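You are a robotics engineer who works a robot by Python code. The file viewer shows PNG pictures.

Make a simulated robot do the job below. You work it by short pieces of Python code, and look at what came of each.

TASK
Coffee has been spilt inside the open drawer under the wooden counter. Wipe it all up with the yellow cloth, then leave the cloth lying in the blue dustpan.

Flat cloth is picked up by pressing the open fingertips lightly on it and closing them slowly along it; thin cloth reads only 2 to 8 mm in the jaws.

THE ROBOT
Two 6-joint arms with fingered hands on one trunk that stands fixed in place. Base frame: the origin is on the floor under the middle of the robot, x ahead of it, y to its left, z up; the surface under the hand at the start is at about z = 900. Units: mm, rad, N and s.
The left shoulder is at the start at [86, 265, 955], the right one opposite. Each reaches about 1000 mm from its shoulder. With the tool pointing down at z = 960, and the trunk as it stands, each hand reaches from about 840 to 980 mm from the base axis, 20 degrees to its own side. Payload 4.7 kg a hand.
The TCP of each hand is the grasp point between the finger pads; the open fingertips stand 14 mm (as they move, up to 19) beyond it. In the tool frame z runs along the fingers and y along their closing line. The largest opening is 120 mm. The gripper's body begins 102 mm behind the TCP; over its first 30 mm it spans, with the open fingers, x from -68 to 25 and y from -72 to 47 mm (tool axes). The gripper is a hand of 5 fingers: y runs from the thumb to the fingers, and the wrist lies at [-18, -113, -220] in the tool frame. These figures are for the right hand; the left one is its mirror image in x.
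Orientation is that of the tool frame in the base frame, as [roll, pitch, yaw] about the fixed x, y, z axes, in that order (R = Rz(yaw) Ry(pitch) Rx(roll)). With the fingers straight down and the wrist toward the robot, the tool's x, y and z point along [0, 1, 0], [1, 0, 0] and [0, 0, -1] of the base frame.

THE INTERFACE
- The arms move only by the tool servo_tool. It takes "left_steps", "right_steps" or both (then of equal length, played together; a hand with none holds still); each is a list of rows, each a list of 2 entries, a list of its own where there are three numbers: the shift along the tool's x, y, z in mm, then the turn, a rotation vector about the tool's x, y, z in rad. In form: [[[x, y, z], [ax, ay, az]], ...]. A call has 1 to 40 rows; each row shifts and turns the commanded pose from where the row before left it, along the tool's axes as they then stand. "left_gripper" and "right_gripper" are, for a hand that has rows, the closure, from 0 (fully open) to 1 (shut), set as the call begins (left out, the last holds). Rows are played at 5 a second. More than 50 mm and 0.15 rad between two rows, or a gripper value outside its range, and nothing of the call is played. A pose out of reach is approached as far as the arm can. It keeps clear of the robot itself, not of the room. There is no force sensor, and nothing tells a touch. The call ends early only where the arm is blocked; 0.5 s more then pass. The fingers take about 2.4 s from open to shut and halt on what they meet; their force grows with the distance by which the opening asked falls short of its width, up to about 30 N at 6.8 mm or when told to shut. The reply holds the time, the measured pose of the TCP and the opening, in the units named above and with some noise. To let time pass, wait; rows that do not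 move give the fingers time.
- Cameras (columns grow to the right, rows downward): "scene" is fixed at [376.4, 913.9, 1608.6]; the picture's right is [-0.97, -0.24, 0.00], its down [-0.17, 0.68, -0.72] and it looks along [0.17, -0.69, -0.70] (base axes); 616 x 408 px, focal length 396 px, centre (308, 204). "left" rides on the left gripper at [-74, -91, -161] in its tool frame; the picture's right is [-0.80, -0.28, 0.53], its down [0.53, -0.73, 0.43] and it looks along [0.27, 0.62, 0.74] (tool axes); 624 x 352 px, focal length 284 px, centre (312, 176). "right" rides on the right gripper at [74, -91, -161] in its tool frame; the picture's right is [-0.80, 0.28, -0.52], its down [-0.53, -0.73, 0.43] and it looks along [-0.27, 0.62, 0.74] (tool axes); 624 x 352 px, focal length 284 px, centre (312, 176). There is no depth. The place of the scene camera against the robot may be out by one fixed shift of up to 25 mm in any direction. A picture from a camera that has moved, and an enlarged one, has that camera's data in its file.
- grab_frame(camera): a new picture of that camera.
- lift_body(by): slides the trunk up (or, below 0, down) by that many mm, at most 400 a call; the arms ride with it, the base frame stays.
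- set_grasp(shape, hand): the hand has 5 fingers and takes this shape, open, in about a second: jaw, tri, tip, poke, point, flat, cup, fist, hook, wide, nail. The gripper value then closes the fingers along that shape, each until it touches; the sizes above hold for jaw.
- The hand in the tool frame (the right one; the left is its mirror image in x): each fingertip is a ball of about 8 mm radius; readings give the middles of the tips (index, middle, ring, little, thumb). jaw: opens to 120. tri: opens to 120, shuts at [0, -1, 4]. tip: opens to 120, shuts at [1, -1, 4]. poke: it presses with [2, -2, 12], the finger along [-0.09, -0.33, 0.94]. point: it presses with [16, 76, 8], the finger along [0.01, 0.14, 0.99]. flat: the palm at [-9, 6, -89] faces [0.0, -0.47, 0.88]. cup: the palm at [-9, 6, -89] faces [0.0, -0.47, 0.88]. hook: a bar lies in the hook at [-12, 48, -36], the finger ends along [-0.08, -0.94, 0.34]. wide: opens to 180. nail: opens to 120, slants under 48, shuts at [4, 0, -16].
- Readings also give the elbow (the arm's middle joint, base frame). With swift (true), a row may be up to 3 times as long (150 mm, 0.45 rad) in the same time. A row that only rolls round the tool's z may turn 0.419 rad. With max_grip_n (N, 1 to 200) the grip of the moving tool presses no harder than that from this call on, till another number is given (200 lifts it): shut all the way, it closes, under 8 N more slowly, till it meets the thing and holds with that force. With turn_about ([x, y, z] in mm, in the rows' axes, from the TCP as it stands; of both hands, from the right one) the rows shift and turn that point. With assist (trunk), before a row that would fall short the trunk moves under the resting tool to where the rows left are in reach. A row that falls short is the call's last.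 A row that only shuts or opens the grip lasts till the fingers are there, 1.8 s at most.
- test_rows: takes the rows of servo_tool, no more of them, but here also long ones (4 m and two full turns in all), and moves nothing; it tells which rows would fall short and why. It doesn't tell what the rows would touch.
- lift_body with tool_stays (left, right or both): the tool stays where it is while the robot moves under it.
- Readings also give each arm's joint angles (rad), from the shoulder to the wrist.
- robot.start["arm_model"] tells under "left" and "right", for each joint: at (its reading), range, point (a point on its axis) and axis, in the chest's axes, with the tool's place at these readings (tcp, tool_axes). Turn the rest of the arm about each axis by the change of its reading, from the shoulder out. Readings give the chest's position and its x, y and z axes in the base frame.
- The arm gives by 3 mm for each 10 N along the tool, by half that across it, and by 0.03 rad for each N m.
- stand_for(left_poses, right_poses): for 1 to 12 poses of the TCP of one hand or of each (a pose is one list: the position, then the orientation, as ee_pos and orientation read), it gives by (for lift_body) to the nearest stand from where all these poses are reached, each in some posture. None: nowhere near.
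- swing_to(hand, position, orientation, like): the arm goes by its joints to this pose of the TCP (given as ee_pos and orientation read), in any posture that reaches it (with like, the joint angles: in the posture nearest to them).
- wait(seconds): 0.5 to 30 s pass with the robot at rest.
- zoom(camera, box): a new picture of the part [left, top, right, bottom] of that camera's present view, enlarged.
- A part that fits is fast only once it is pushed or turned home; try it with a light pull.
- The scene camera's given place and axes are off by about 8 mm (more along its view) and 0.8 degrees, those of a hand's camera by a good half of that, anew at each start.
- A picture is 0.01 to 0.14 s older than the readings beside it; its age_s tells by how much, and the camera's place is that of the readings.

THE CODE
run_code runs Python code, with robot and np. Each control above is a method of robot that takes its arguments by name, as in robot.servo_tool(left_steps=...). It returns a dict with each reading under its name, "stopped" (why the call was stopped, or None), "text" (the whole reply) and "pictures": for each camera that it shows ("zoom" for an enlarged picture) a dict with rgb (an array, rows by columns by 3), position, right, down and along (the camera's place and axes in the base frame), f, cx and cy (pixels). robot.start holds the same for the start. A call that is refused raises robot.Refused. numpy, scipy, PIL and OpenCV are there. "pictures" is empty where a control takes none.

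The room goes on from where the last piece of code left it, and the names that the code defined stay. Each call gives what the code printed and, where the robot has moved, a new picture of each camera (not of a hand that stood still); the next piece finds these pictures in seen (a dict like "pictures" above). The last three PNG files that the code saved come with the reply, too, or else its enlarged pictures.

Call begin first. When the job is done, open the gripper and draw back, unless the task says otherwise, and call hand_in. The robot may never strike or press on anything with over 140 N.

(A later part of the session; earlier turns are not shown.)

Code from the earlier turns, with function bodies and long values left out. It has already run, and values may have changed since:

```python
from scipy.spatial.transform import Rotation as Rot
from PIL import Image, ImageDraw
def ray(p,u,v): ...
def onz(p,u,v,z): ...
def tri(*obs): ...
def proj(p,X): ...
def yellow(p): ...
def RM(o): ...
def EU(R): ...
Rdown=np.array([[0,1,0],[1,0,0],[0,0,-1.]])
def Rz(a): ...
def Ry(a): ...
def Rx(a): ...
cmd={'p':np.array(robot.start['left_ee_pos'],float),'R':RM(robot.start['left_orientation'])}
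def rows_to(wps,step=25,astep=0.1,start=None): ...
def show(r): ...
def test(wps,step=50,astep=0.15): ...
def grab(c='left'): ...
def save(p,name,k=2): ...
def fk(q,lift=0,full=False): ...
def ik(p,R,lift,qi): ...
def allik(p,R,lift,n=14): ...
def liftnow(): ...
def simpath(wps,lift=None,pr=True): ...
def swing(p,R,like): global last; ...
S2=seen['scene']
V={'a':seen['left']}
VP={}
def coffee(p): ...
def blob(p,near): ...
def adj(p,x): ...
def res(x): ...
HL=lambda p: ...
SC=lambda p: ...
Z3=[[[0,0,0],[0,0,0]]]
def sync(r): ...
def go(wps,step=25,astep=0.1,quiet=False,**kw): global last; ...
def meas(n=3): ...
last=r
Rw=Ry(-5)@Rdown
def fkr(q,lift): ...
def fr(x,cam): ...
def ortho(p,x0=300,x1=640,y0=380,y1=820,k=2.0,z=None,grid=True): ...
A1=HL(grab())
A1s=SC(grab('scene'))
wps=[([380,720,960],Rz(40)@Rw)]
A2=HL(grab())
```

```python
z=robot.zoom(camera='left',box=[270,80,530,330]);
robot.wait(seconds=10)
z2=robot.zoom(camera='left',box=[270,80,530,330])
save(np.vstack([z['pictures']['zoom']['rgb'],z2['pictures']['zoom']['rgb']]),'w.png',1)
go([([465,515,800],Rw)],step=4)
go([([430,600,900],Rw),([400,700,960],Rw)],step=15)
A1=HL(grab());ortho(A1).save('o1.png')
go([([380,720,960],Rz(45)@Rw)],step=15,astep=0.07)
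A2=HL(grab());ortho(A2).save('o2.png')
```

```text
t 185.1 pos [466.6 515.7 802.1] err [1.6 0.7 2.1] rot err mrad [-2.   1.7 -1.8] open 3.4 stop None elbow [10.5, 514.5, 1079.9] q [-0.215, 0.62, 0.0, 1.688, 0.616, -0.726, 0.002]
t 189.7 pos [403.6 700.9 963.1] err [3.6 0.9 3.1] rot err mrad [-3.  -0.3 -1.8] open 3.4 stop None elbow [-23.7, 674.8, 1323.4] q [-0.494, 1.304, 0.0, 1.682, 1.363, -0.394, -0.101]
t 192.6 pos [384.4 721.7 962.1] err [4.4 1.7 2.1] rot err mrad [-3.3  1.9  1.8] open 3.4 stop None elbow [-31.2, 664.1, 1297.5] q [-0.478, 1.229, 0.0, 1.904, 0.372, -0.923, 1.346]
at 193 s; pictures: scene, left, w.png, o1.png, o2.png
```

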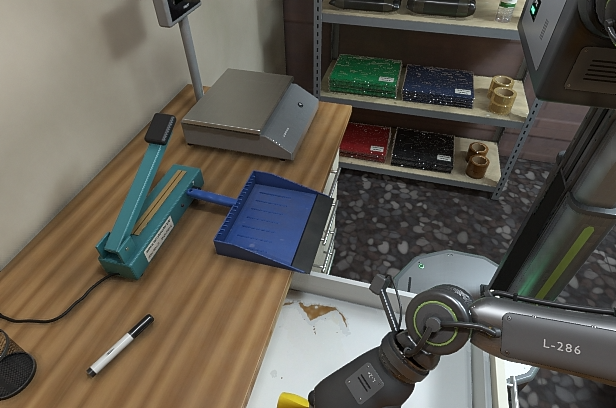

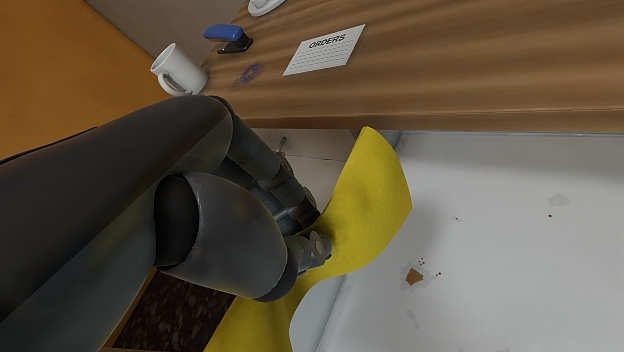

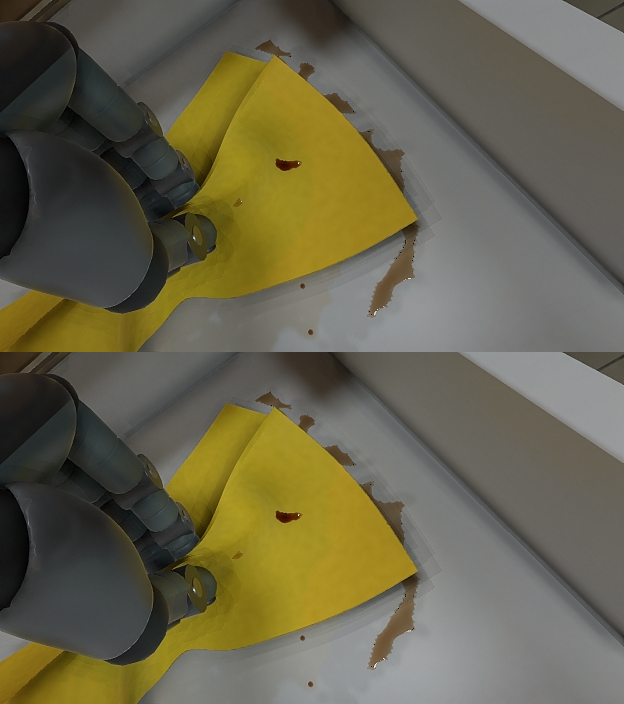

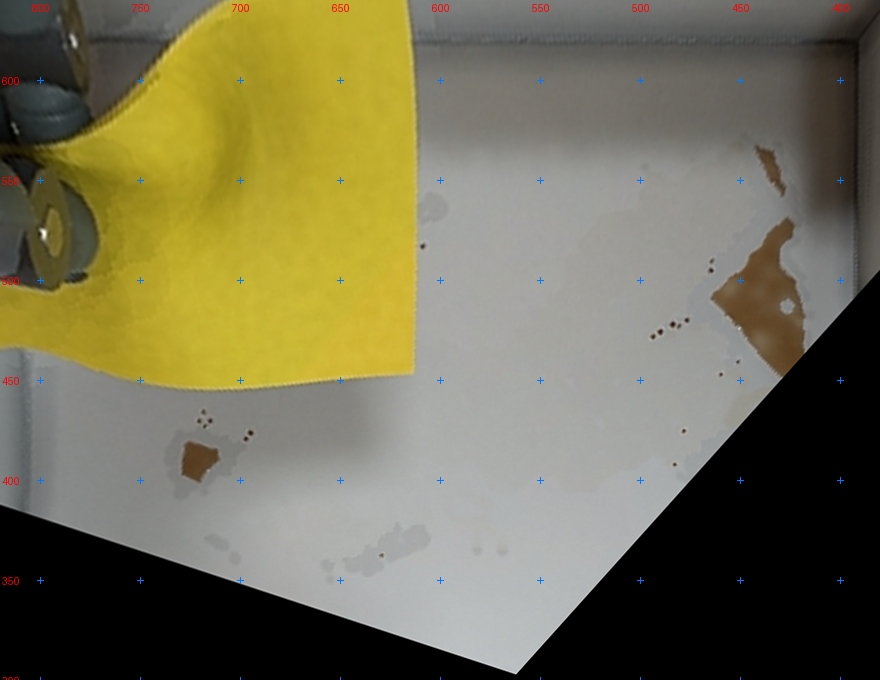

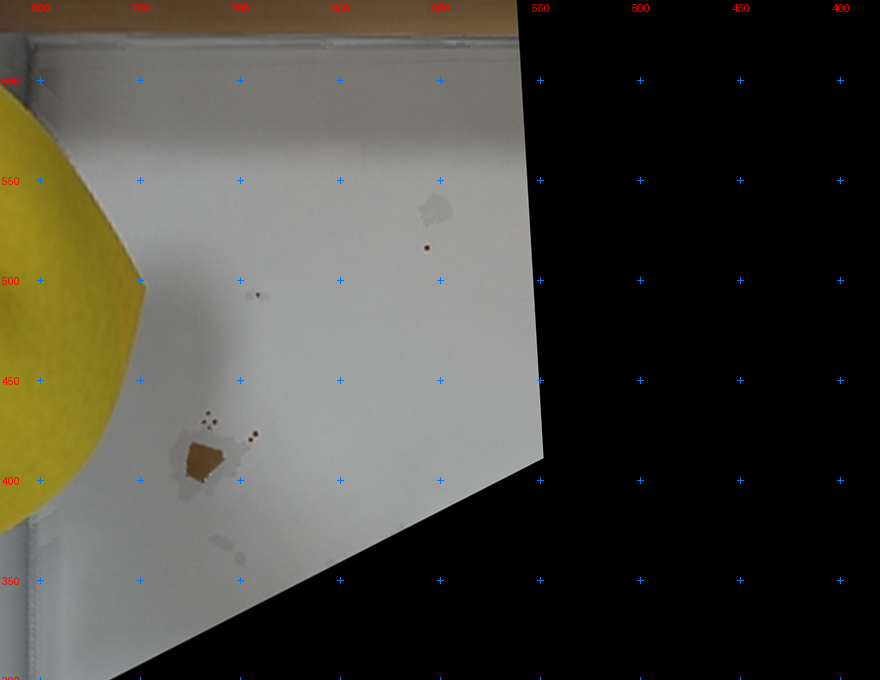

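```python
go([([420,600,930],Rw)],step=15,astep=0.07)
robot.wait(seconds=1)
B1=HL(grab());Bs=SC(grab('scene'));ortho(B1).save('o1.png')
z=robot.zoom(camera='scene',box=[220,260,440,408])
save(z['pictures']['zoom'],'w.png',1)
# drawer wall top: inner top edge of right wall in scene and left views
for uv in ((520,35),(623,109)):
    o,d=ray(HL(V['d']),*uv);print('wall top inner',o+d*(392-o[1])/d[1])
# counter underside edge
for uv in ((460,18),(292,140)):
    o,d=ray(HL(V['d']),*uv);print('counter lower edge',o+d*(539-o[0])/d[0])
```

```text
t 196.0 pos [424.3 600.6 932. ] err [4.3 0.6 2. ] rot err mrad [-4.   3.7 -3.8] open 3.4 stop None elbow [-23.4, 640.7, 1236.3] q [-0.4, 1.084, 0.0, 1.887, 0.834, -0.625, 0.271]
wall top inner [496.6 392.  852.4]
wall top inner [393.1 392.  839.2]
counter lower edge [539.  420.5 874.8]
counter lower edge [539.  633.  873.1]
at 197 s; pictures: scene, left, o1.png, w.png
```

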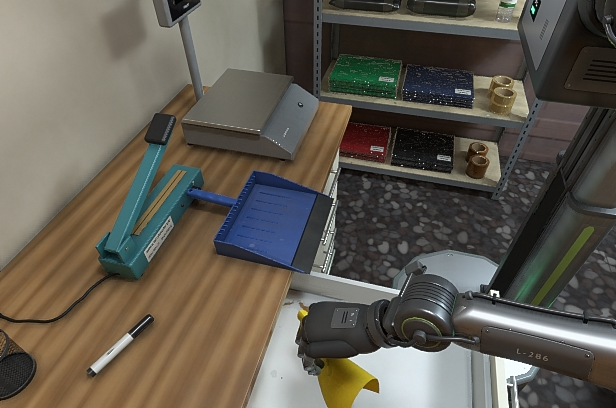

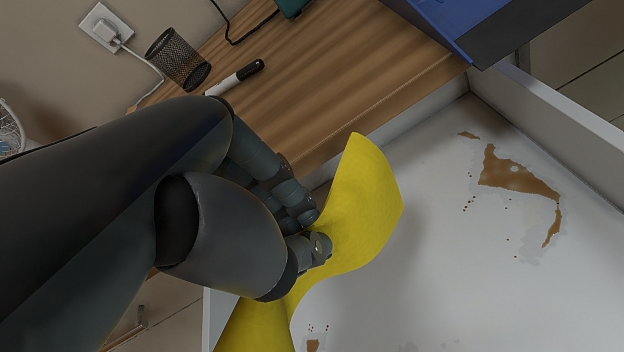

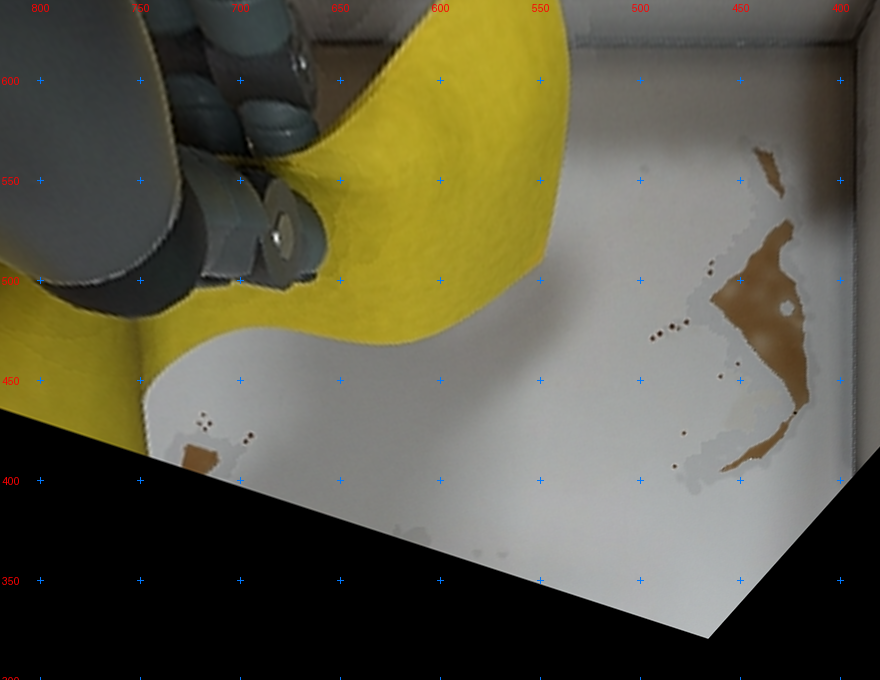

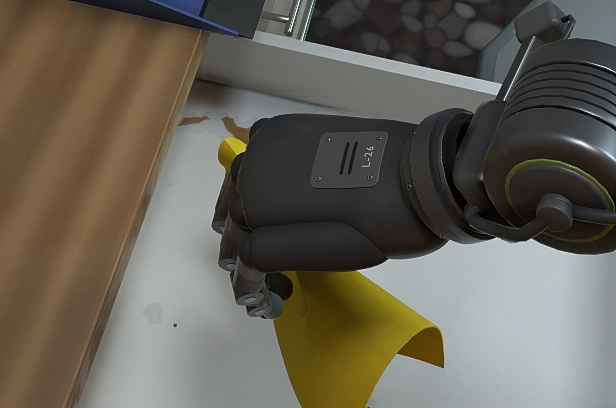

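```python
import itertools
def handpts():
    P=[]
    for x in (-25,0,25,50,68):
        for y in (-72,-30,10,47):
            for z in (-102,-132): P.append((x,y,z,0,'body'))
    for x in (-10,13,33,52):
        P+= [(x,42,-75,11,'fing'),(x,36,-48,10,'fing'),(x,22,-20,9,'fing')]
    P+=[(0,-50,-60,22,'thumb'),(0,-30,-25,12,'thumb'),(18,-40,-160,45,'back'),(18,-80,-190,45,'back'),(18,-113,-220,62,'wrist'),(-74,-91,-161,28,'cam'),(-55,-105,-195,18,'cam')]
    return P
HP=handpts()
BOX={'counter':([536,-200,871],[1100,1500,904]),'rail':([556,-200,855],[1100,1500,873]),'lip':([496,195,898],[560,437,915]),'pan':([560,195,900],[712,438,957]),
     'rwall':([110,374,740],[640,396,858]),'lwall':([110,805,740],[640,826,858]),'bwall':([618,374,740],[640,826,858]),'front':([85,360,700],[128,840,872]),'floor':([110,374,700],[640,826,760])}
def clear(p,R,skip=()):
    out={}
    for x,y,z,r_,nm in HP:
        w=np.array(p)+R@np.array([x,y,z])
        for b,(lo,hi) in BOX.items():
            if b in skip: continue
            d=np.linalg.norm(np.maximum(0,np.maximum(np.array(lo)-w,w-np.array(hi))))-r_
            if d<out.get(b,(1e9,))[0]: out[b]=(round(d),nm)
    return {k:v for k,v in out.items() if v[0]<35}
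def ori(yaw=0,tilt=5,lean=0): return Rz(yaw)@Rx(-lean)@Ry(-tilt)@Rdown
qn=np.array(last['left_joint angles'])
for p,o in (([480,440,775],(0,15,0)),([480,440,775],(0,15,10)),([480,435,775],(-20,20,10)),([480,435,775],(-35,20,0)),([510,435,775],(-20,25,10)),([510,435,775],(-35,30,0)),([550,440,775],(-20,45,10)),([550,440,775],(-30,45,0)),([550,440,775],(-30,40,10)),([565,430,775],(-30,48,5))):
    R=ori(*o);q,e=ik(np.array(p,float),R,liftnow(),qn);P=fk(q,liftnow(),True)[2]
    print(p,o,clear(p,R),'e',round(e,1),np.round(q,2).tolist(),'elbow',P[3].round(),'wrist',P[5].round())
```

```text
[480, 440, 775] (0, 15, 0) {'counter': (26, 'fing'), 'lip': (5, 'body'), 'rwall': (19, 'body'), 'floor': (19, 'thumb')} e 0.0 [-0.24, 0.41, 0.0, 1.67, 0.46, -0.52, -0.07] elbow [  -4.  434. 1034.] wrist [313. 458. 958.]
[480, 440, 775] (0, 15, 10) {'counter': (26, 'fing'), 'lip': (6, 'body'), 'rwall': (29, 'fing'), 'floor': (19, 'thumb')} e 0.0 [-0.23, 0.46, 0.0, 1.6, 0.8, -0.49, -0.19] elbow [   0.  457. 1044.] wrist [313. 489. 953.]
[480, 435, 775] (-20, 20, 10) {'counter': (18, 'body'), 'rail': (30, 'fing'), 'lip': (12, 'body'), 'rwall': (20, 'fing'), 'floor': (16, 'thumb')} e 0.0 [-0.18, 0.54, 0.0, 1.43, 1.53, -0.6, -1.02] elbow [  25.  486. 1056.] wrist [325. 541. 938.]
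[480, 435, 775] (-35, 20, 0) {'counter': (8, 'fing'), 'rail': (24, 'fing'), 'lip': (14, 'body'), 'rwall': (11, 'fing'), 'floor': (16, 'thumb')} e 0.0 [-0.14, 0.56, 0.0, 1.4, 1.6, -0.74, -1.34] elbow [  41.  494. 1059.] wrist [341. 554. 943.]
[510, 435, 775] (-20, 25, 10) {'counter': (0, 'body'), 'rail': (7, 'fing'), 'lip': (3, 'body'), 'rwall': (21, 'fing'), 'floor': (13, 'thumb')} e 0.0 [-0.13, 0.52, 0.0, 1.34, 1.72, -0.57, -1.22] elbow [  47.  479. 1050.] wrist [341. 543. 921.]
[510, 435, 775] (-35, 30, 0) {'counter': (-1, 'fing'), 'rail': (6, 'fing'), 'lip': (12, 'body'), 'rwall': (17, 'fing'), 'floor': (10, 'thumb')} e 0.0 [-0.08, 0.54, 0.0, 1.22, 1.96, -0.76, -1.71] elbow [  67.  488. 1054.] wrist [350. 569. 909.]
[550, 440, 775] (-20, 45, 10) {'counter': (1, 'body'), 'rail': (-2, 'fing'), 'lip': (18, 'body'), 'rwall': (17, 'cam'), 'floor': (0, 'thumb')} e 0.0 [-0.03, 0.46, 0.0, 0.99, 2.54, -0.74, -2.06] elbow [  90.  456. 1038.] wrist [339. 549. 846.]
[550, 440, 775] (-30, 45, 0) {'counter': (0, 'body'), 'rail': (-11, 'fing'), 'lip': (16, 'body'), 'rwall': (26, 'fing'), 'bwall': (32, 'fing'), 'floor': (-1, 'thumb')} e 0.0 [0.02, 0.49, 0.0, 0.9, 2.44, -0.91, -2.17] elbow [ 113.  468. 1046.] wrist [355. 573. 851.]
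[550, 440, 775] (-30, 40, 10) {'counter': (0, 'body'), 'rail': (-8, 'fing'), 'lip': (17, 'body'), 'rwall': (29, 'fing'), 'bwall': (27, 'fing'), 'floor': (3, 'thumb')} e 0.0 [0.04, 0.51, 0.0, 0.92, 2.31, -0.88, -1.88] elbow [ 121.  477. 1051.] wrist [369. 584. 866.]
[565, 430, 775] (-30, 48, 5) {'counter': (0, 'body'), 'rail': (-9, 'fing'), 'lip': (14, 'body'), 'rwall': (19, 'fing'), 'bwall': (17, 'fing'), 'floor': (-4, 'thumb')} e 0.0 [0.09, 0.47, 0.0, 0.78, 2.5, -0.99, -2.17] elbow [ 142.  460. 1045.] wrist [369. 570. 836.]
at 197 s; pictures: none, as the robot has not moved
```

```python
go([([400,690,860],Rw)],step=15)
save(grab(),'w0.png')
go([([402,700,815],Rw)],step=6)
go([([392,708,785],Rw)],step=3)
save(grab(),'w1.png')
go([([388,708,771],Rw)],step=0.8)
robot.wait(seconds=3)
save(grab(),'w2.png')
```

```text
t 199.2 pos [404.7 691.2 860. ] err [4.7 1.2 0. ] rot err mrad [-5.   3.7 -3.8] open 3.4 stop None elbow [-19.5, 628.0, 1207.7] q [-0.356, 1.021, 0.0, 1.499, 1.326, -0.482, -0.368]
t 201.2 pos [406.  700.9 817.3] err [4.  0.9 2.3] rot err mrad [-5.   3.7 -2.8] open 3.4 stop None elbow [-1.6, 603.7, 1174.0] q [-0.286, 0.932, 0.0, 1.342, 1.431, -0.492, -0.593]
t 204.1 pos [396.7 709.9 788. ] err [4.7 1.9 3. ] rot err mrad [-4.   3.7 -2.8] open 3.4 stop None elbow [6.2, 598.9, 1156.6] q [-0.262, 0.888, 0.0, 1.236, 1.546, -0.487, -0.775]
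t 209.1 pos [391.3 709.9 776.6] err [3.3 1.9 5.6] rot err mrad [-2.  -2.3 -1.8] open 3.4 stop None elbow [7.9, 592.2, 1149.8] q [-0.253, 0.869, 0.0, 1.199, 1.585, -0.482, -0.841]
at 212 s; pictures: scene, left, w0.png, w1.png, w2.png
```

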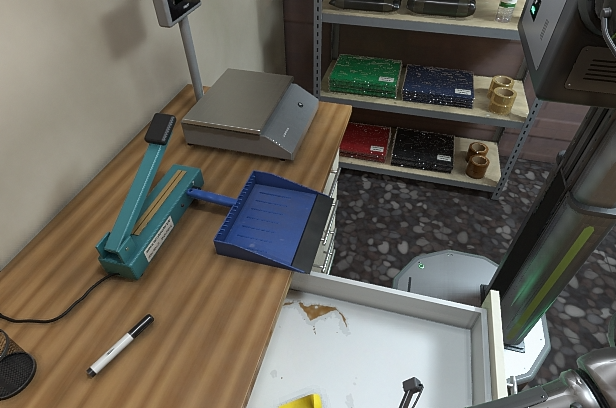

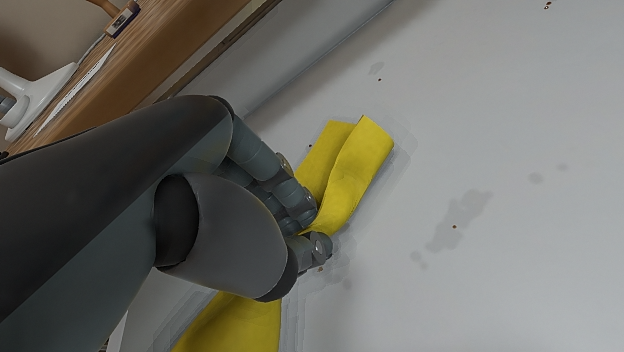

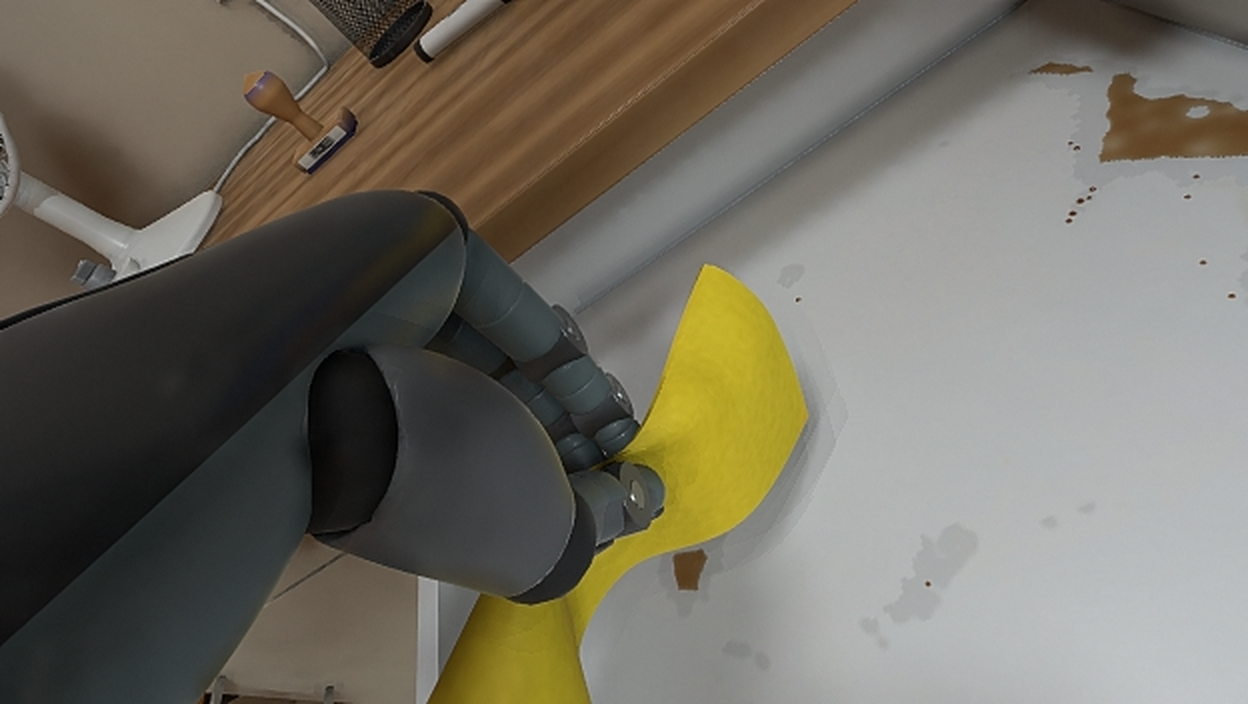

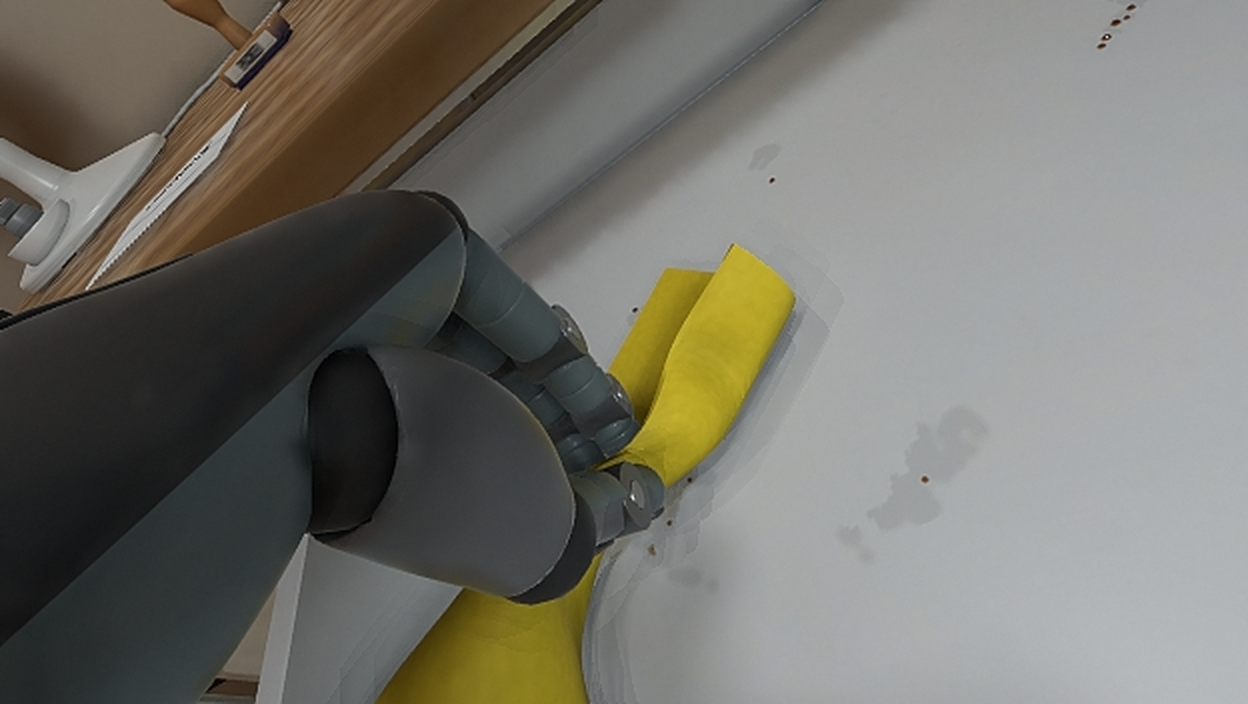

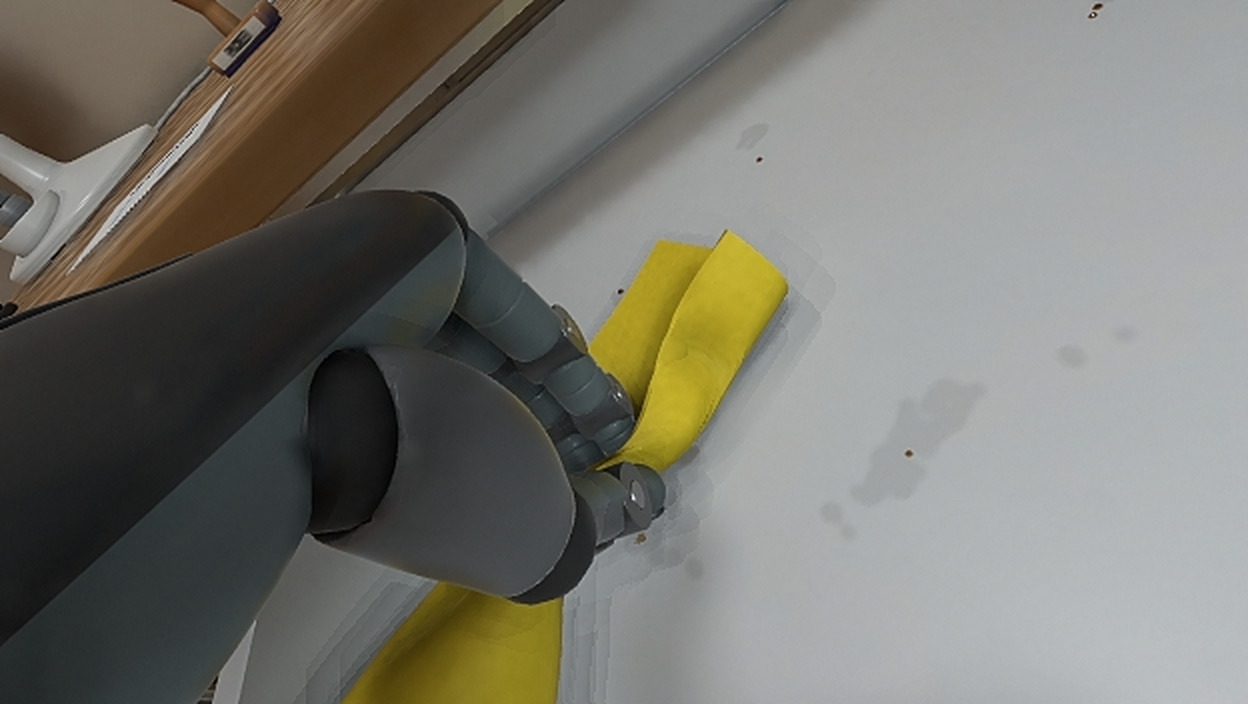

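```python
go([([345,705,771],Rw)],step=2)
robot.wait(seconds=1)
save(grab(),'w0.png')
go([([345,705,800],Rw)],step=4)
go([([345,720,880],Rw)],step=10)
A1=HL(grab());ortho(A1).save('o1.png')
```

```text
t 217.0 pos [348.8 707.3 776.3] err [3.8 2.3 5.3] rot err mrad [-2.  -2.3 -1.8] open 3.4 stop None elbow [-29.7, 596.4, 1164.6] q [-0.354, 0.887, 0.0, 1.262, 1.667, -0.438, -0.894]
t 220.4 pos [349.2 706.  804. ] err [4.2 1.  4. ] rot err mrad [ 0.   0.7 -0.8] open 3.4 stop None elbow [-41.3, 607.5, 1186.9] q [-0.398, 0.941, 0.0, 1.354, 1.6, -0.424, -0.757]
t 222.9 pos [349.8 722.1 884. ] err [4.8 2.1 4. ] rot err mrad [-2.   0.7 -0.8] open 3.4 stop None elbow [-53.0, 645.6, 1265.7] q [-0.51, 1.136, 0.0, 1.517, 1.623, -0.374, -0.56]
at 223 s; pictures: scene, left, w0.png, o1.png
```

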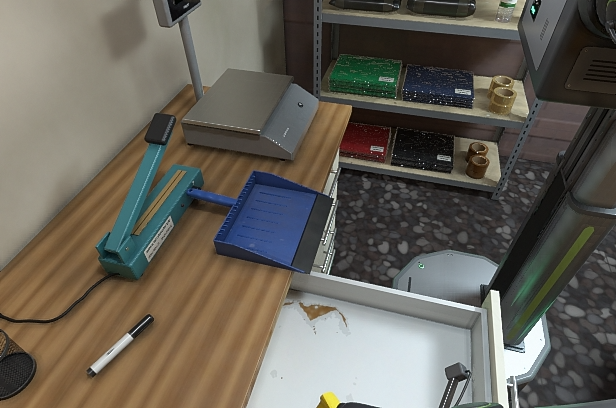

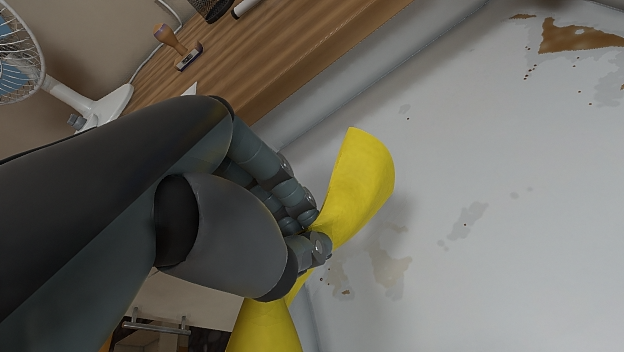

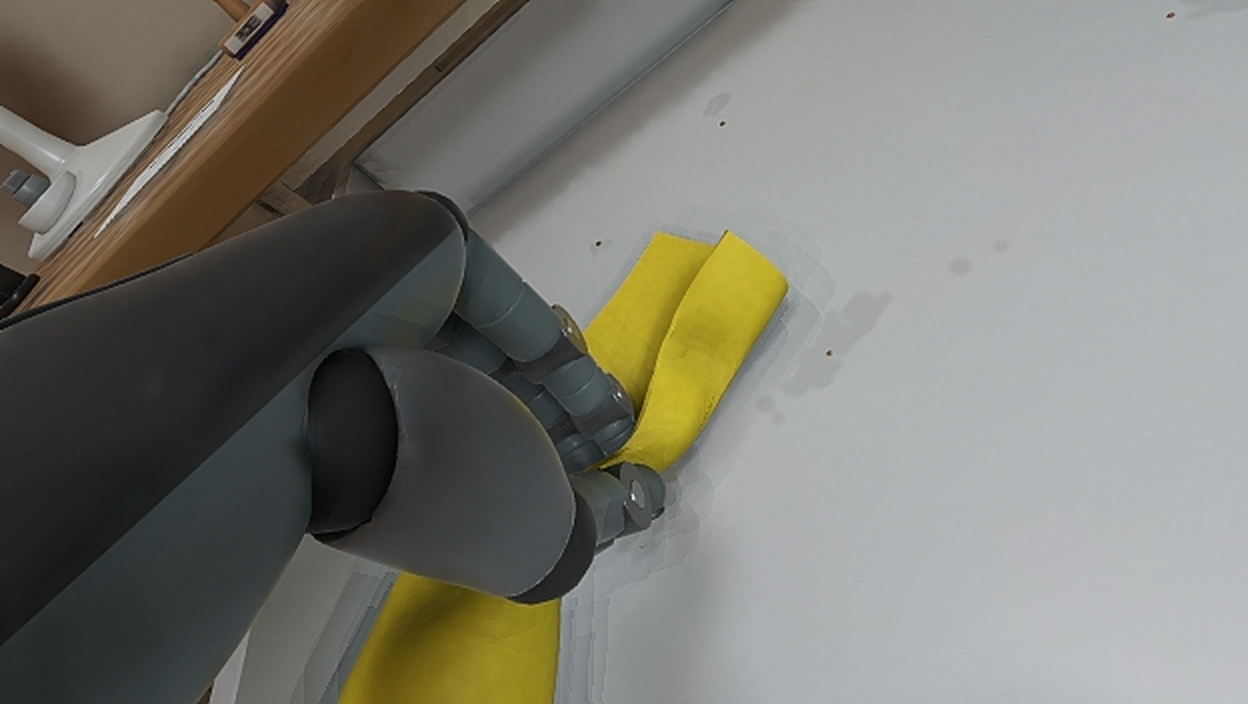

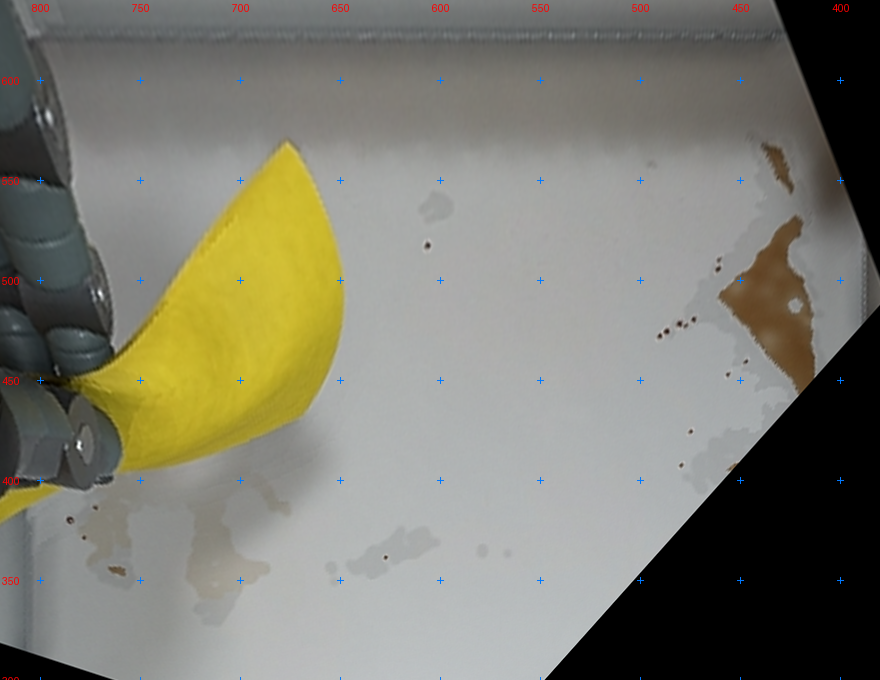

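```python
def camfrom(p,R,ref=None):
    # camera of left hand for tool pose
    r0=VP['d'];Rr=RM(r0['left_orientation']);pr=np.array(r0['left_ee_pos']);c=HL(V['d'])
    out=dict(c);out['position']=np.array(p)+R@Rr.T@(c['position']-pr)
    for k in('right','down','along'): out[k]=R@Rr.T@c[k]
    return out
c=camfrom([348.8,707.3,776.3],Rw);c['rgb']=np.array(Image.open('w0.png').resize((624,352)))
ortho(c,x0=250,x1=550,y0=520,y1=860,z=763).save('o1.png')
def sview(box=(225,280,405,408)):
    return SC(robot.zoom(camera='scene',box=list(box))['pictures']['zoom'])
Z=sview();ortho(Z,x0=320,x1=600,y0=380,y1=700,k=3).save('o2.png')
def lin(a): return ((a/255.+0.055)/1.055)**2.4
def vol(p,x0=330,x1=562,y0=398,y1=660):
    a=lin(np.array(ortho(p,x0,x1,y0,y1,k=2,grid=False)).astype(float))
    t=np.log(a[...,0]/a[...,1]);t0=np.median(t);t=t-t0
    t[np.abs(t)<0.03]=0
    return t.clip(0).sum()/4,t
print(vol(Z)[0]);print(vol(SC(S2),420,500,560,640)[0])
a=np.array(ortho(Z,grid=False,k=1));print(a[640-480,820-440],a[640-480,820-520])
a=np.array(ortho(SC(S2),grid=False,k=1));print(a[640-465,820-600],a[640-480,820-520])
```

```text
2304.149891696399
4316.102089707931
[99 74 43] [169 174 177]
[68 18  2] [183 188 189]
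at 223 s; pictures: o1.png, o2.png
```

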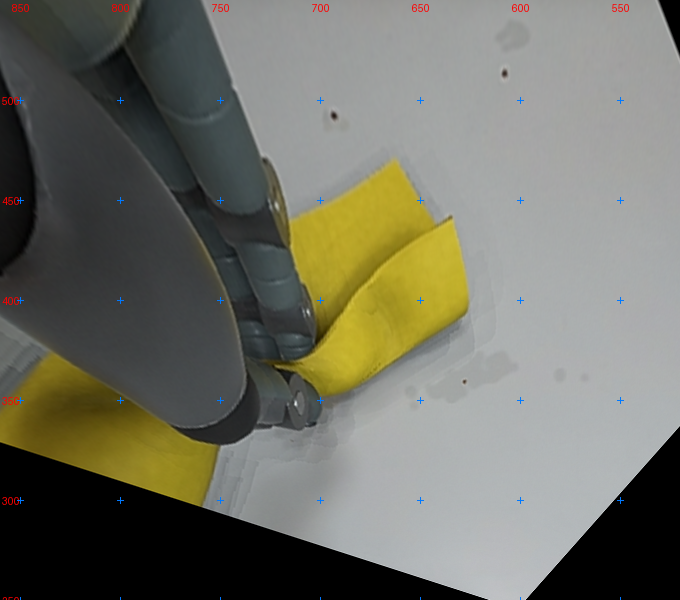

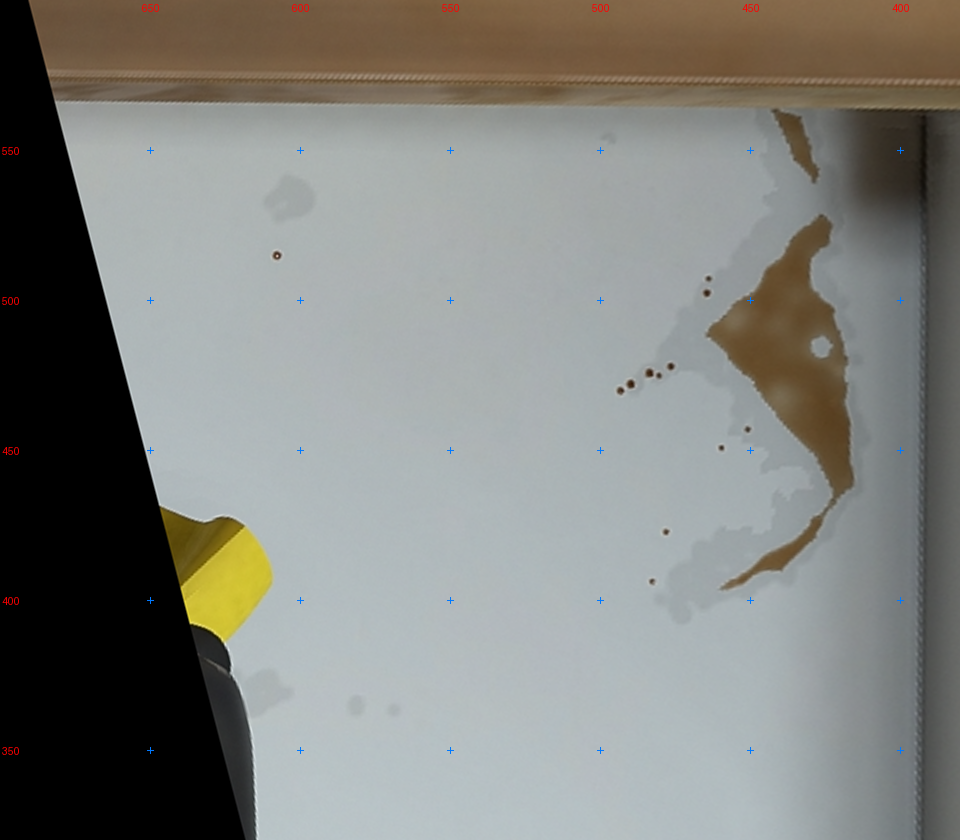

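```python
def ori2(yaw,tilt,leanx=0): return Ry(-leanx)@Rz(yaw)@Ry(-tilt)@Rdown   # leanx>0: hand leans toward the robot
qn=np.array(last['left_joint angles'])
for lift in (liftnow(),liftnow()-120):
  for p in ([450,415,773],[440,450,835],[450,560,773]):
    for o in ((-70,25,5),(-90,20,10),(-90,30,10),(-105,25,10),(-115,20,10)):
        R=ori2(*o);q=qn.copy()
        for s_ in np.linspace(0.2,1,5): q,e=ik(np.array(p,float),ori2(o[0]*s_,o[1]*s_,o[2]*s_),lift,q)
        P=fk(q,lift,True)[2]
        print(round(lift),p,o,clear(p,R,('floor',)),'e',round(e,1),np.round(q,2).tolist(),'elbow',P[3].round())
```

```text
473 [450, 415, 773] (-70, 25, 5) {'counter': (32, 'body'), 'lip': (8, 'body'), 'rwall': (-6, 'fing')} e 0.0 [0.02, 0.59, 0.0, 1.07, 1.82, -1.31, -1.98] elbow [ 112.  504. 1067.]
473 [450, 415, 773] (-90, 20, 10) {'counter': (34, 'body'), 'lip': (3, 'body'), 'rwall': (-8, 'fing')} e 0.0 [0.12, 0.58, 0.0, 1.04, 1.61, -1.52, -2.13] elbow [ 154.  500. 1072.]
473 [450, 415, 773] (-90, 30, 10) {'counter': (30, 'wrist'), 'lip': (3, 'body'), 'rwall': (1, 'fing')} e 0.0 [0.22, 0.58, 0.0, 0.74, 1.72, -1.66, -2.33] elbow [ 197.  495. 1081.]
473 [450, 415, 773] (-105, 25, 10) {'counter': (-8, 'wrist'), 'rail': (25, 'body'), 'lip': (3, 'body'), 'rwall': (-10, 'fing')} e 0.0 [0.28, 0.56, 0.0, 0.79, 1.48, -1.77, -2.37] elbow [ 223.  485. 1085.]
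473 [450, 415, 773] (-115, 20, 10) {'counter': (-6, 'wrist'), 'rail': (15, 'body'), 'lip': (0, 'body'), 'rwall': (-10, 'fing')} e 0.0 [0.29, 0.54, 0.0, 0.89, 1.31, -1.81, -2.38] elbow [ 225.  477. 1080.]
473 [440, 450, 835] (-70, 25, 5) {'lip': (11, 'fing'), 'rwall': (31, 'fing')} e 0.0 [-0.04, 0.71, 0.0, 1.24, 1.91, -1.31, -1.86] elbow [  85.  547. 1098.]
473 [440, 450, 835] (-90, 20, 10) {'lip': (5, 'fing'), 'rwall': (31, 'fing')} e 0.0 [0.06, 0.7, 0.0, 1.21, 1.72, -1.54, -2.02] elbow [ 128.  542. 1098.]
473 [440, 450, 835] (-90, 30, 10) {'lip': (6, 'fing')} e 0.0 [0.14, 0.69, 0.0, 0.97, 1.83, -1.68, -2.17] elbow [ 159.  535. 1099.]
473 [440, 450, 835] (-105, 25, 10) {'counter': (17, 'body'), 'lip': (10, 'fing'), 'rwall': (23, 'fing')} e 0.0 [0.21, 0.67, 0.0, 1.0, 1.61, -1.82, -2.22] elbow [ 190.  526. 1101.]
473 [440, 450, 835] (-115, 20, 10) {'counter': (20, 'body'), 'lip': (17, 'fing'), 'rwall': (13, 'fing')} e 0.0 [0.23, 0.64, 0.0, 1.09, 1.45, -1.88, -2.25] elbow [ 198.  518. 1098.]
473 [450, 560, 773] (-70, 25, 5) {'counter': (32, 'body'), 'lwall': (21, 'wrist')} e 5.5 [0.38, 0.72, 0.0, 0.17, 1.84, -1.63, -2.48] elbow [ 252.  538. 1141.]
473 [450, 560, 773] (-90, 20, 10) {'counter': (34, 'body')} e 7.8 [0.46, 0.72, 0.0, 0.17, 1.56, -1.7, -2.68] elbow [ 281.  532. 1155.]
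473 [450, 560, 773] (-90, 30, 10) {'counter': (30, 'wrist'), 'lwall': (0, 'wrist')} e 39.1 [0.44, 0.72, 0.0, 0.17, 1.63, -1.79, -2.7] elbow [ 274.  534. 1151.]
473 [450, 560, 773] (-105, 25, 10) {'counter': (-8, 'wrist'), 'rail': (25, 'body')} e 32.4 [0.51, 0.7, 0.0, 0.17, 1.36, -1.81, -2.81] elbow [ 302.  523. 1162.]
473 [450, 560, 773] (-115, 20, 10) {'counter': (-6, 'wrist'), 'rail': (15, 'body')} e 19.2 [0.56, 0.68, 0.0, 0.17, 1.18, -1.79, -2.9] elbow [ 319.  514. 1168.]
353 [450, 415, 773] (-70, 25, 5) {'counter': (32, 'body'), 'lip': (8, 'body'), 'rwall': (-6, 'fing')} e 0.0 [-0.08, 0.75, 0.0, 1.49, 1.89, -1.23, -1.65] elbow [ 70. 558. 987.]
353 [450, 415, 773] (-90, 20, 10) {'counter': (34, 'body'), 'lip': (3, 'body'), 'rwall': (-8, 'fing')} e 0.0 [0.03, 0.73, 0.0, 1.45, 1.74, -1.51, -1.81] elbow [117. 552. 985.]
353 [450, 415, 773] (-90, 30, 10) {'counter': (30, 'wrist'), 'lip': (3, 'body'), 'rwall': (1, 'fing')} e 0.0 [0.08, 0.71, 0.0, 1.27, 1.89, -1.61, -1.94] elbow [135. 546. 983.]
353 [450, 415, 773] (-105, 25, 10) {'counter': (-8, 'wrist'), 'rail': (25, 'body'), 'lip': (3, 'body'), 'rwall': (-10, 'fing')} e 0.0 [0.17, 0.69, 0.0, 1.27, 1.69, -1.8, -1.99] elbow [173. 534. 982.]
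353 [450, 415, 773] (-115, 20, 10) {'counter': (-6, 'wrist'), 'rail': (15, 'body'), 'lip': (0, 'body'), 'rwall': (-10, 'fing')} e 0.0 [0.21, 0.66, 0.0, 1.33, 1.54, -1.9, -2.02] elbow [189. 524. 979.]
353 [440, 450, 835] (-70, 25, 5) {'lip': (11, 'fing'), 'rwall': (31, 'fing')} e 0.0 [-0.12, 0.91, 0.0, 1.58, 2.04, -1.2, -1.61] elbow [  56.  605. 1039.]
353 [440, 450, 835] (-90, 20, 10) {'lip': (5, 'fing'), 'rwall': (31, 'fing')} e 0.0 [0.0, 0.88, 0.0, 1.53, 1.89, -1.49, -1.75] elbow [ 104.  597. 1031.]
353 [440, 450, 835] (-90, 30, 10) {'lip': (6, 'fing')} e 0.0 [0.04, 0.85, 0.0, 1.37, 2.03, -1.6, -1.87] elbow [ 118.  588. 1022.]
353 [440, 450, 835] (-105, 25, 10) {'counter': (17, 'body'), 'lip': (10, 'fing'), 'rwall': (23, 'fing')} e 0.0 [0.14, 0.82, 0.0, 1.37, 1.84, -1.81, -1.91] elbow [ 159.  577. 1019.]
353 [440, 450, 835] (-115, 20, 10) {'counter': (20, 'body'), 'lip': (17, 'fing'), 'rwall': (13, 'fing')} e 0.0 [0.19, 0.79, 0.0, 1.42, 1.7, -1.92, -1.94] elbow [ 177.  568. 1015.]
353 [450, 560, 773] (-70, 25, 5) {'counter': (32, 'body'), 'lwall': (21, 'wrist')} e 0.0 [0.05, 0.89, 0.0, 1.01, 2.07, -1.48, -1.95] elbow [ 120.  598. 1034.]
353 [450, 560, 773] (-90, 20, 10) {'counter': (34, 'body')} e 0.0 [0.16, 0.87, 0.0, 0.97, 1.84, -1.69, -2.14] elbow [ 163.  592. 1037.]
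353 [450, 560, 773] (-90, 30, 10) {'counter': (30, 'wrist'), 'lwall': (0, 'wrist')} e 0.0 [0.29, 0.84, 0.0, 0.63, 1.86, -1.89, -2.32] elbow [ 214.  577. 1041.]
353 [450, 560, 773] (-105, 25, 10) {'counter': (-8, 'wrist'), 'rail': (25, 'body')} e 0.0 [0.35, 0.82, 0.0, 0.69, 1.63, -1.98, -2.4] elbow [ 237.  569. 1045.]
353 [450, 560, 773] (-115, 20, 10) {'counter': (-6, 'wrist'), 'rail': (15, 'body')} e 0.0 [0.35, 0.81, 0.0, 0.83, 1.49, -2.0, -2.42] elbow [ 234.  566. 1040.]
at 223 s; pictures: none, as the robot has not moved
```

```python
def check(wps,skip=('floor',),n=6):
    p0,Ra=cmd['p'],cmd['R'];worst={}
    for p1,R1 in wps:
        p1=np.array(p1,float);rv=Rot.from_matrix(Ra.T@R1).as_rotvec()
        for s in np.linspace(0,1,n):
            for k,v in clear(p0+s*(p1-p0),Ra@Rot.from_rotvec(rv*s).as_matrix(),skip).items():
                if v[0]<worst.get(k,(99,))[0]: worst[k]=v
        p0,Ra=p1,R1
    print('clearance',worst)
print('offset',np.array(last['left_ee_pos'])-cmd['p'])
cmd['p']=cmd['p']+np.array([3.5,1.5,1.5])   # my book-keeping had drifted from the measured pose
Rq=ori2(-80,20,8)
wps=[([370,600,890],ori2(-30,10,3)),([380,520,870],Rq)]
check(wps);simpath(wps)
go(wps,step=12,astep=0.06)
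r=robot.lift_body(by=-90,tool_stays='left');last=r;show(r)
robot.wait(seconds=1)
z=robot.zoom(camera='scene',box=[240,260,460,408])
```

```text
offset [4.8 2.1 4. ]
clearance {}
[354. 691. 884.] e 0.0 q [-0.5, 1.11, 0.0, 1.53, 1.76, -0.41, -0.8] elbow [ -52.  642. 1253.] wrist [ 218.  727. 1089.]
[359. 661. 886.] e 0.0 q [-0.49, 1.09, 0.0, 1.56, 1.87, -0.45, -1.0] elbow [ -53.  639. 1246.] wrist [ 223.  715. 1086.]
[365. 630. 888.] e 0.0 q [-0.48, 1.07, 0.0, 1.59, 1.94, -0.51, -1.15] elbow [ -52.  635. 1237.] wrist [ 229.  703. 1083.]
[370. 600. 890.] e 0.0 q [-0.45, 1.05, 0.0, 1.61, 1.97, -0.59, -1.28] elbow [ -48.  631. 1227.] wrist [ 239.  690. 1081.]
[372. 580. 885.] e 0.0 q [-0.39, 1.01, 0.0, 1.52, 2.07, -0.79, -1.54] elbow [ -30.  625. 1208.] wrist [ 256.  701. 1068.]
[375. 560. 880.] e 0.0 q [-0.31, 0.97, 0.0, 1.44, 2.08, -1.01, -1.72] elbow [  -7.  618. 1188.] wrist [ 280.  707. 1056.]
[378. 540. 875.] e 0.0 q [-0.22, 0.93, 0.0, 1.36, 2.04, -1.22, -1.86] elbow [  22.  608. 1167.] wrist [ 309.  708. 1045.]
[380. 520. 870.] e 0.0 q [-0.13, 0.88, 0.0, 1.29, 1.97, -1.42, -1.99] elbow [  54.  597. 1149.] wrist [ 343.  702. 1035.]
t 228.8 pos [379.7 521.9 872.3] err [-0.3  1.9  2.3] rot err mrad [-2.9  4.1 -0.5] open 3.4 stop None elbow [49.9, 600.8, 1152.2] q [-0.138, 0.892, 0.0, 1.307, 1.986, -1.417, -1.983]
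t 231.0 pos [379.3 521.7 872.4] err [-0.7  1.7  2.4] rot err mrad [-3.   5.  -0.5] open 3.4 stop None elbow [28.7, 642.3, 1128.7] q [-0.218, 1.072, 0.0, 1.532, 2.143, -1.319, -1.847]
at 232 s; pictures: scene, right, left, 215_zoom.png
```

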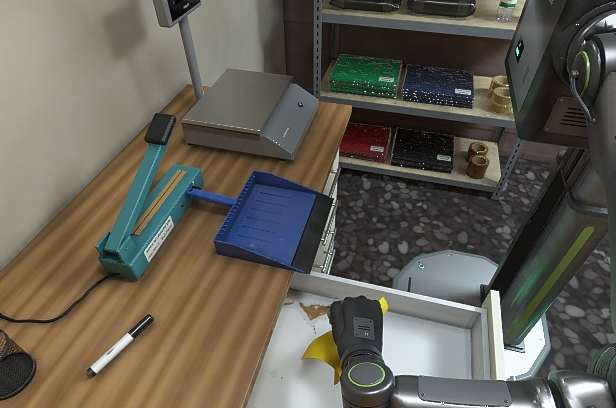

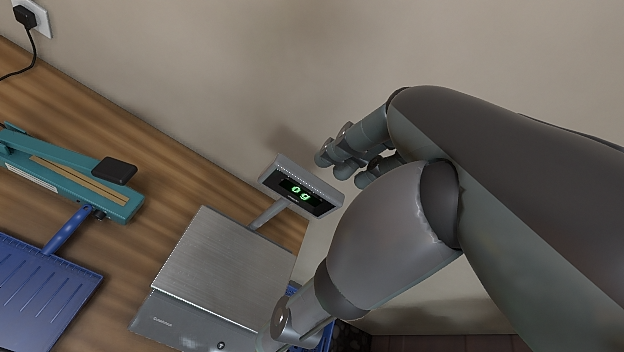

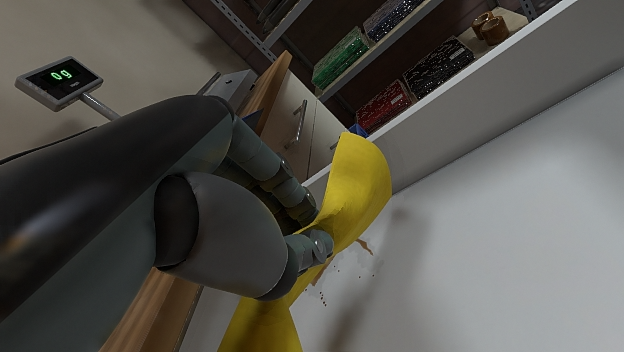

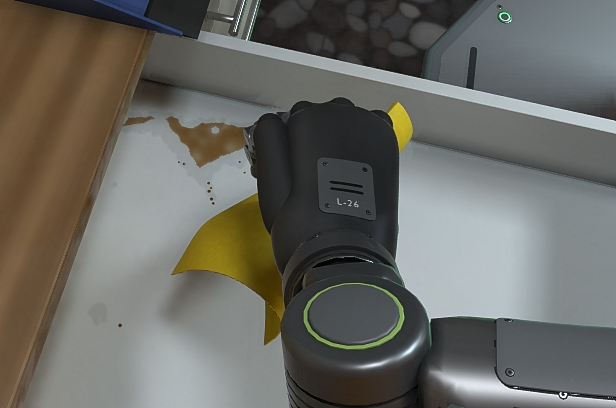

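```python
r=robot.lift_body(by=60,tool_stays='left');last=r
Rf=ori2(-30,0,0)
wps=[([400,600,870],Rf)]
check(wps)
go(wps,step=10,astep=0.05)
robot.wait(seconds=1)
go([([400,600,845],Rf)],step=4)
z=robot.zoom(camera='scene',box=[240,280,440,408])
```

```text
clearance {}
t 238.1 pos [399.9 601.6 872.5] err [-0.1  1.6  2.5] rot err mrad [-2.8 -4.8 -6.2] open 3.7 stop None elbow [-0.7, 642.1, 1193.6] q [-0.326, 1.082, 0.0, 1.676, 1.52, -0.778, -0.771]
t 240.8 pos [400.3 600.1 847.1] err [0.3 0.1 2.1] rot err mrad [-2.8 -4.8 -8.2] open 3.7 stop None elbow [-2.9, 626.0, 1171.7] q [-0.302, 1.018, 0.0, 1.621, 1.496, -0.796, -0.826]
at 241 s; pictures: scene, right, left, 221_zoom.png
```

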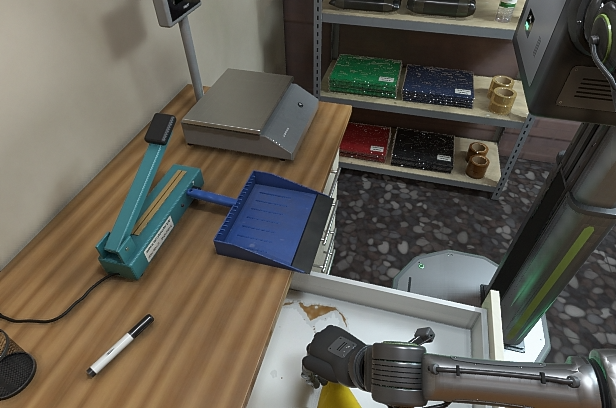

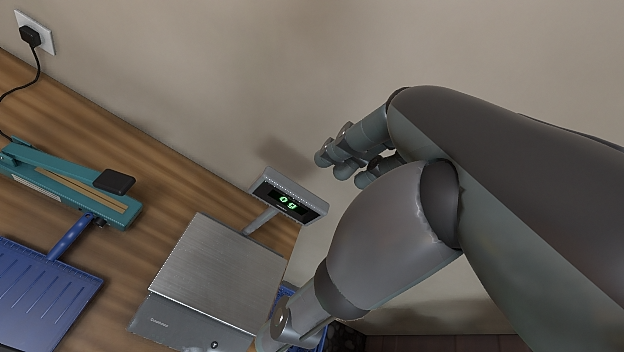

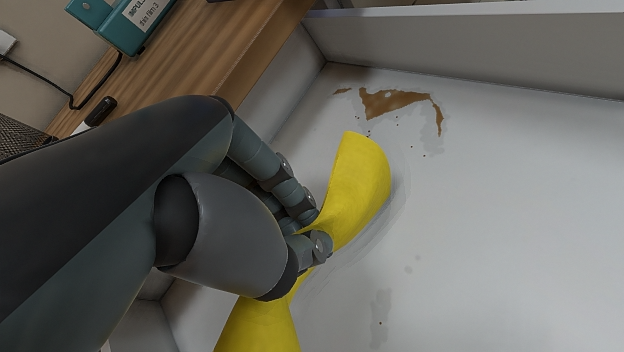

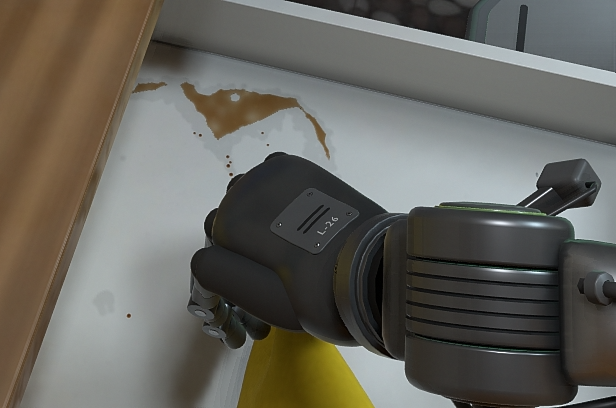

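```python
go([([405,605,838],Rf)],step=3)
r=robot.servo_tool(left_steps=Z3*10,left_gripper=0.3);last=r
robot.wait(seconds=1)
save(grab(),'w0.png')
go([([380,660,920],ori2(-10,5,0))],step=12,astep=0.06)
A1=HL(grab());ortho(A1,x0=260).save('o1.png')
```

```text
t 242.7 pos [406.4 605.9 839.3] err [1.4 0.9 1.3] rot err mrad [-2.8 -4.8 -8.2] open 3.7 stop None elbow [3.5, 626.0, 1162.0] q [-0.279, 1.004, 0.0, 1.581, 1.506, -0.81, -0.86]
t 249.5 pos [380.  661.1 921.9] err [0.  1.1 1.9] rot err mrad [-4.   0.4 -3.3] open 82.6 stop None elbow [-35.0, 675.2, 1293.2] q [-0.546, 1.295, 0.0, 1.744, 1.555, -0.386, -0.405]
at 250 s; pictures: scene, left, w0.png, o1.png
```

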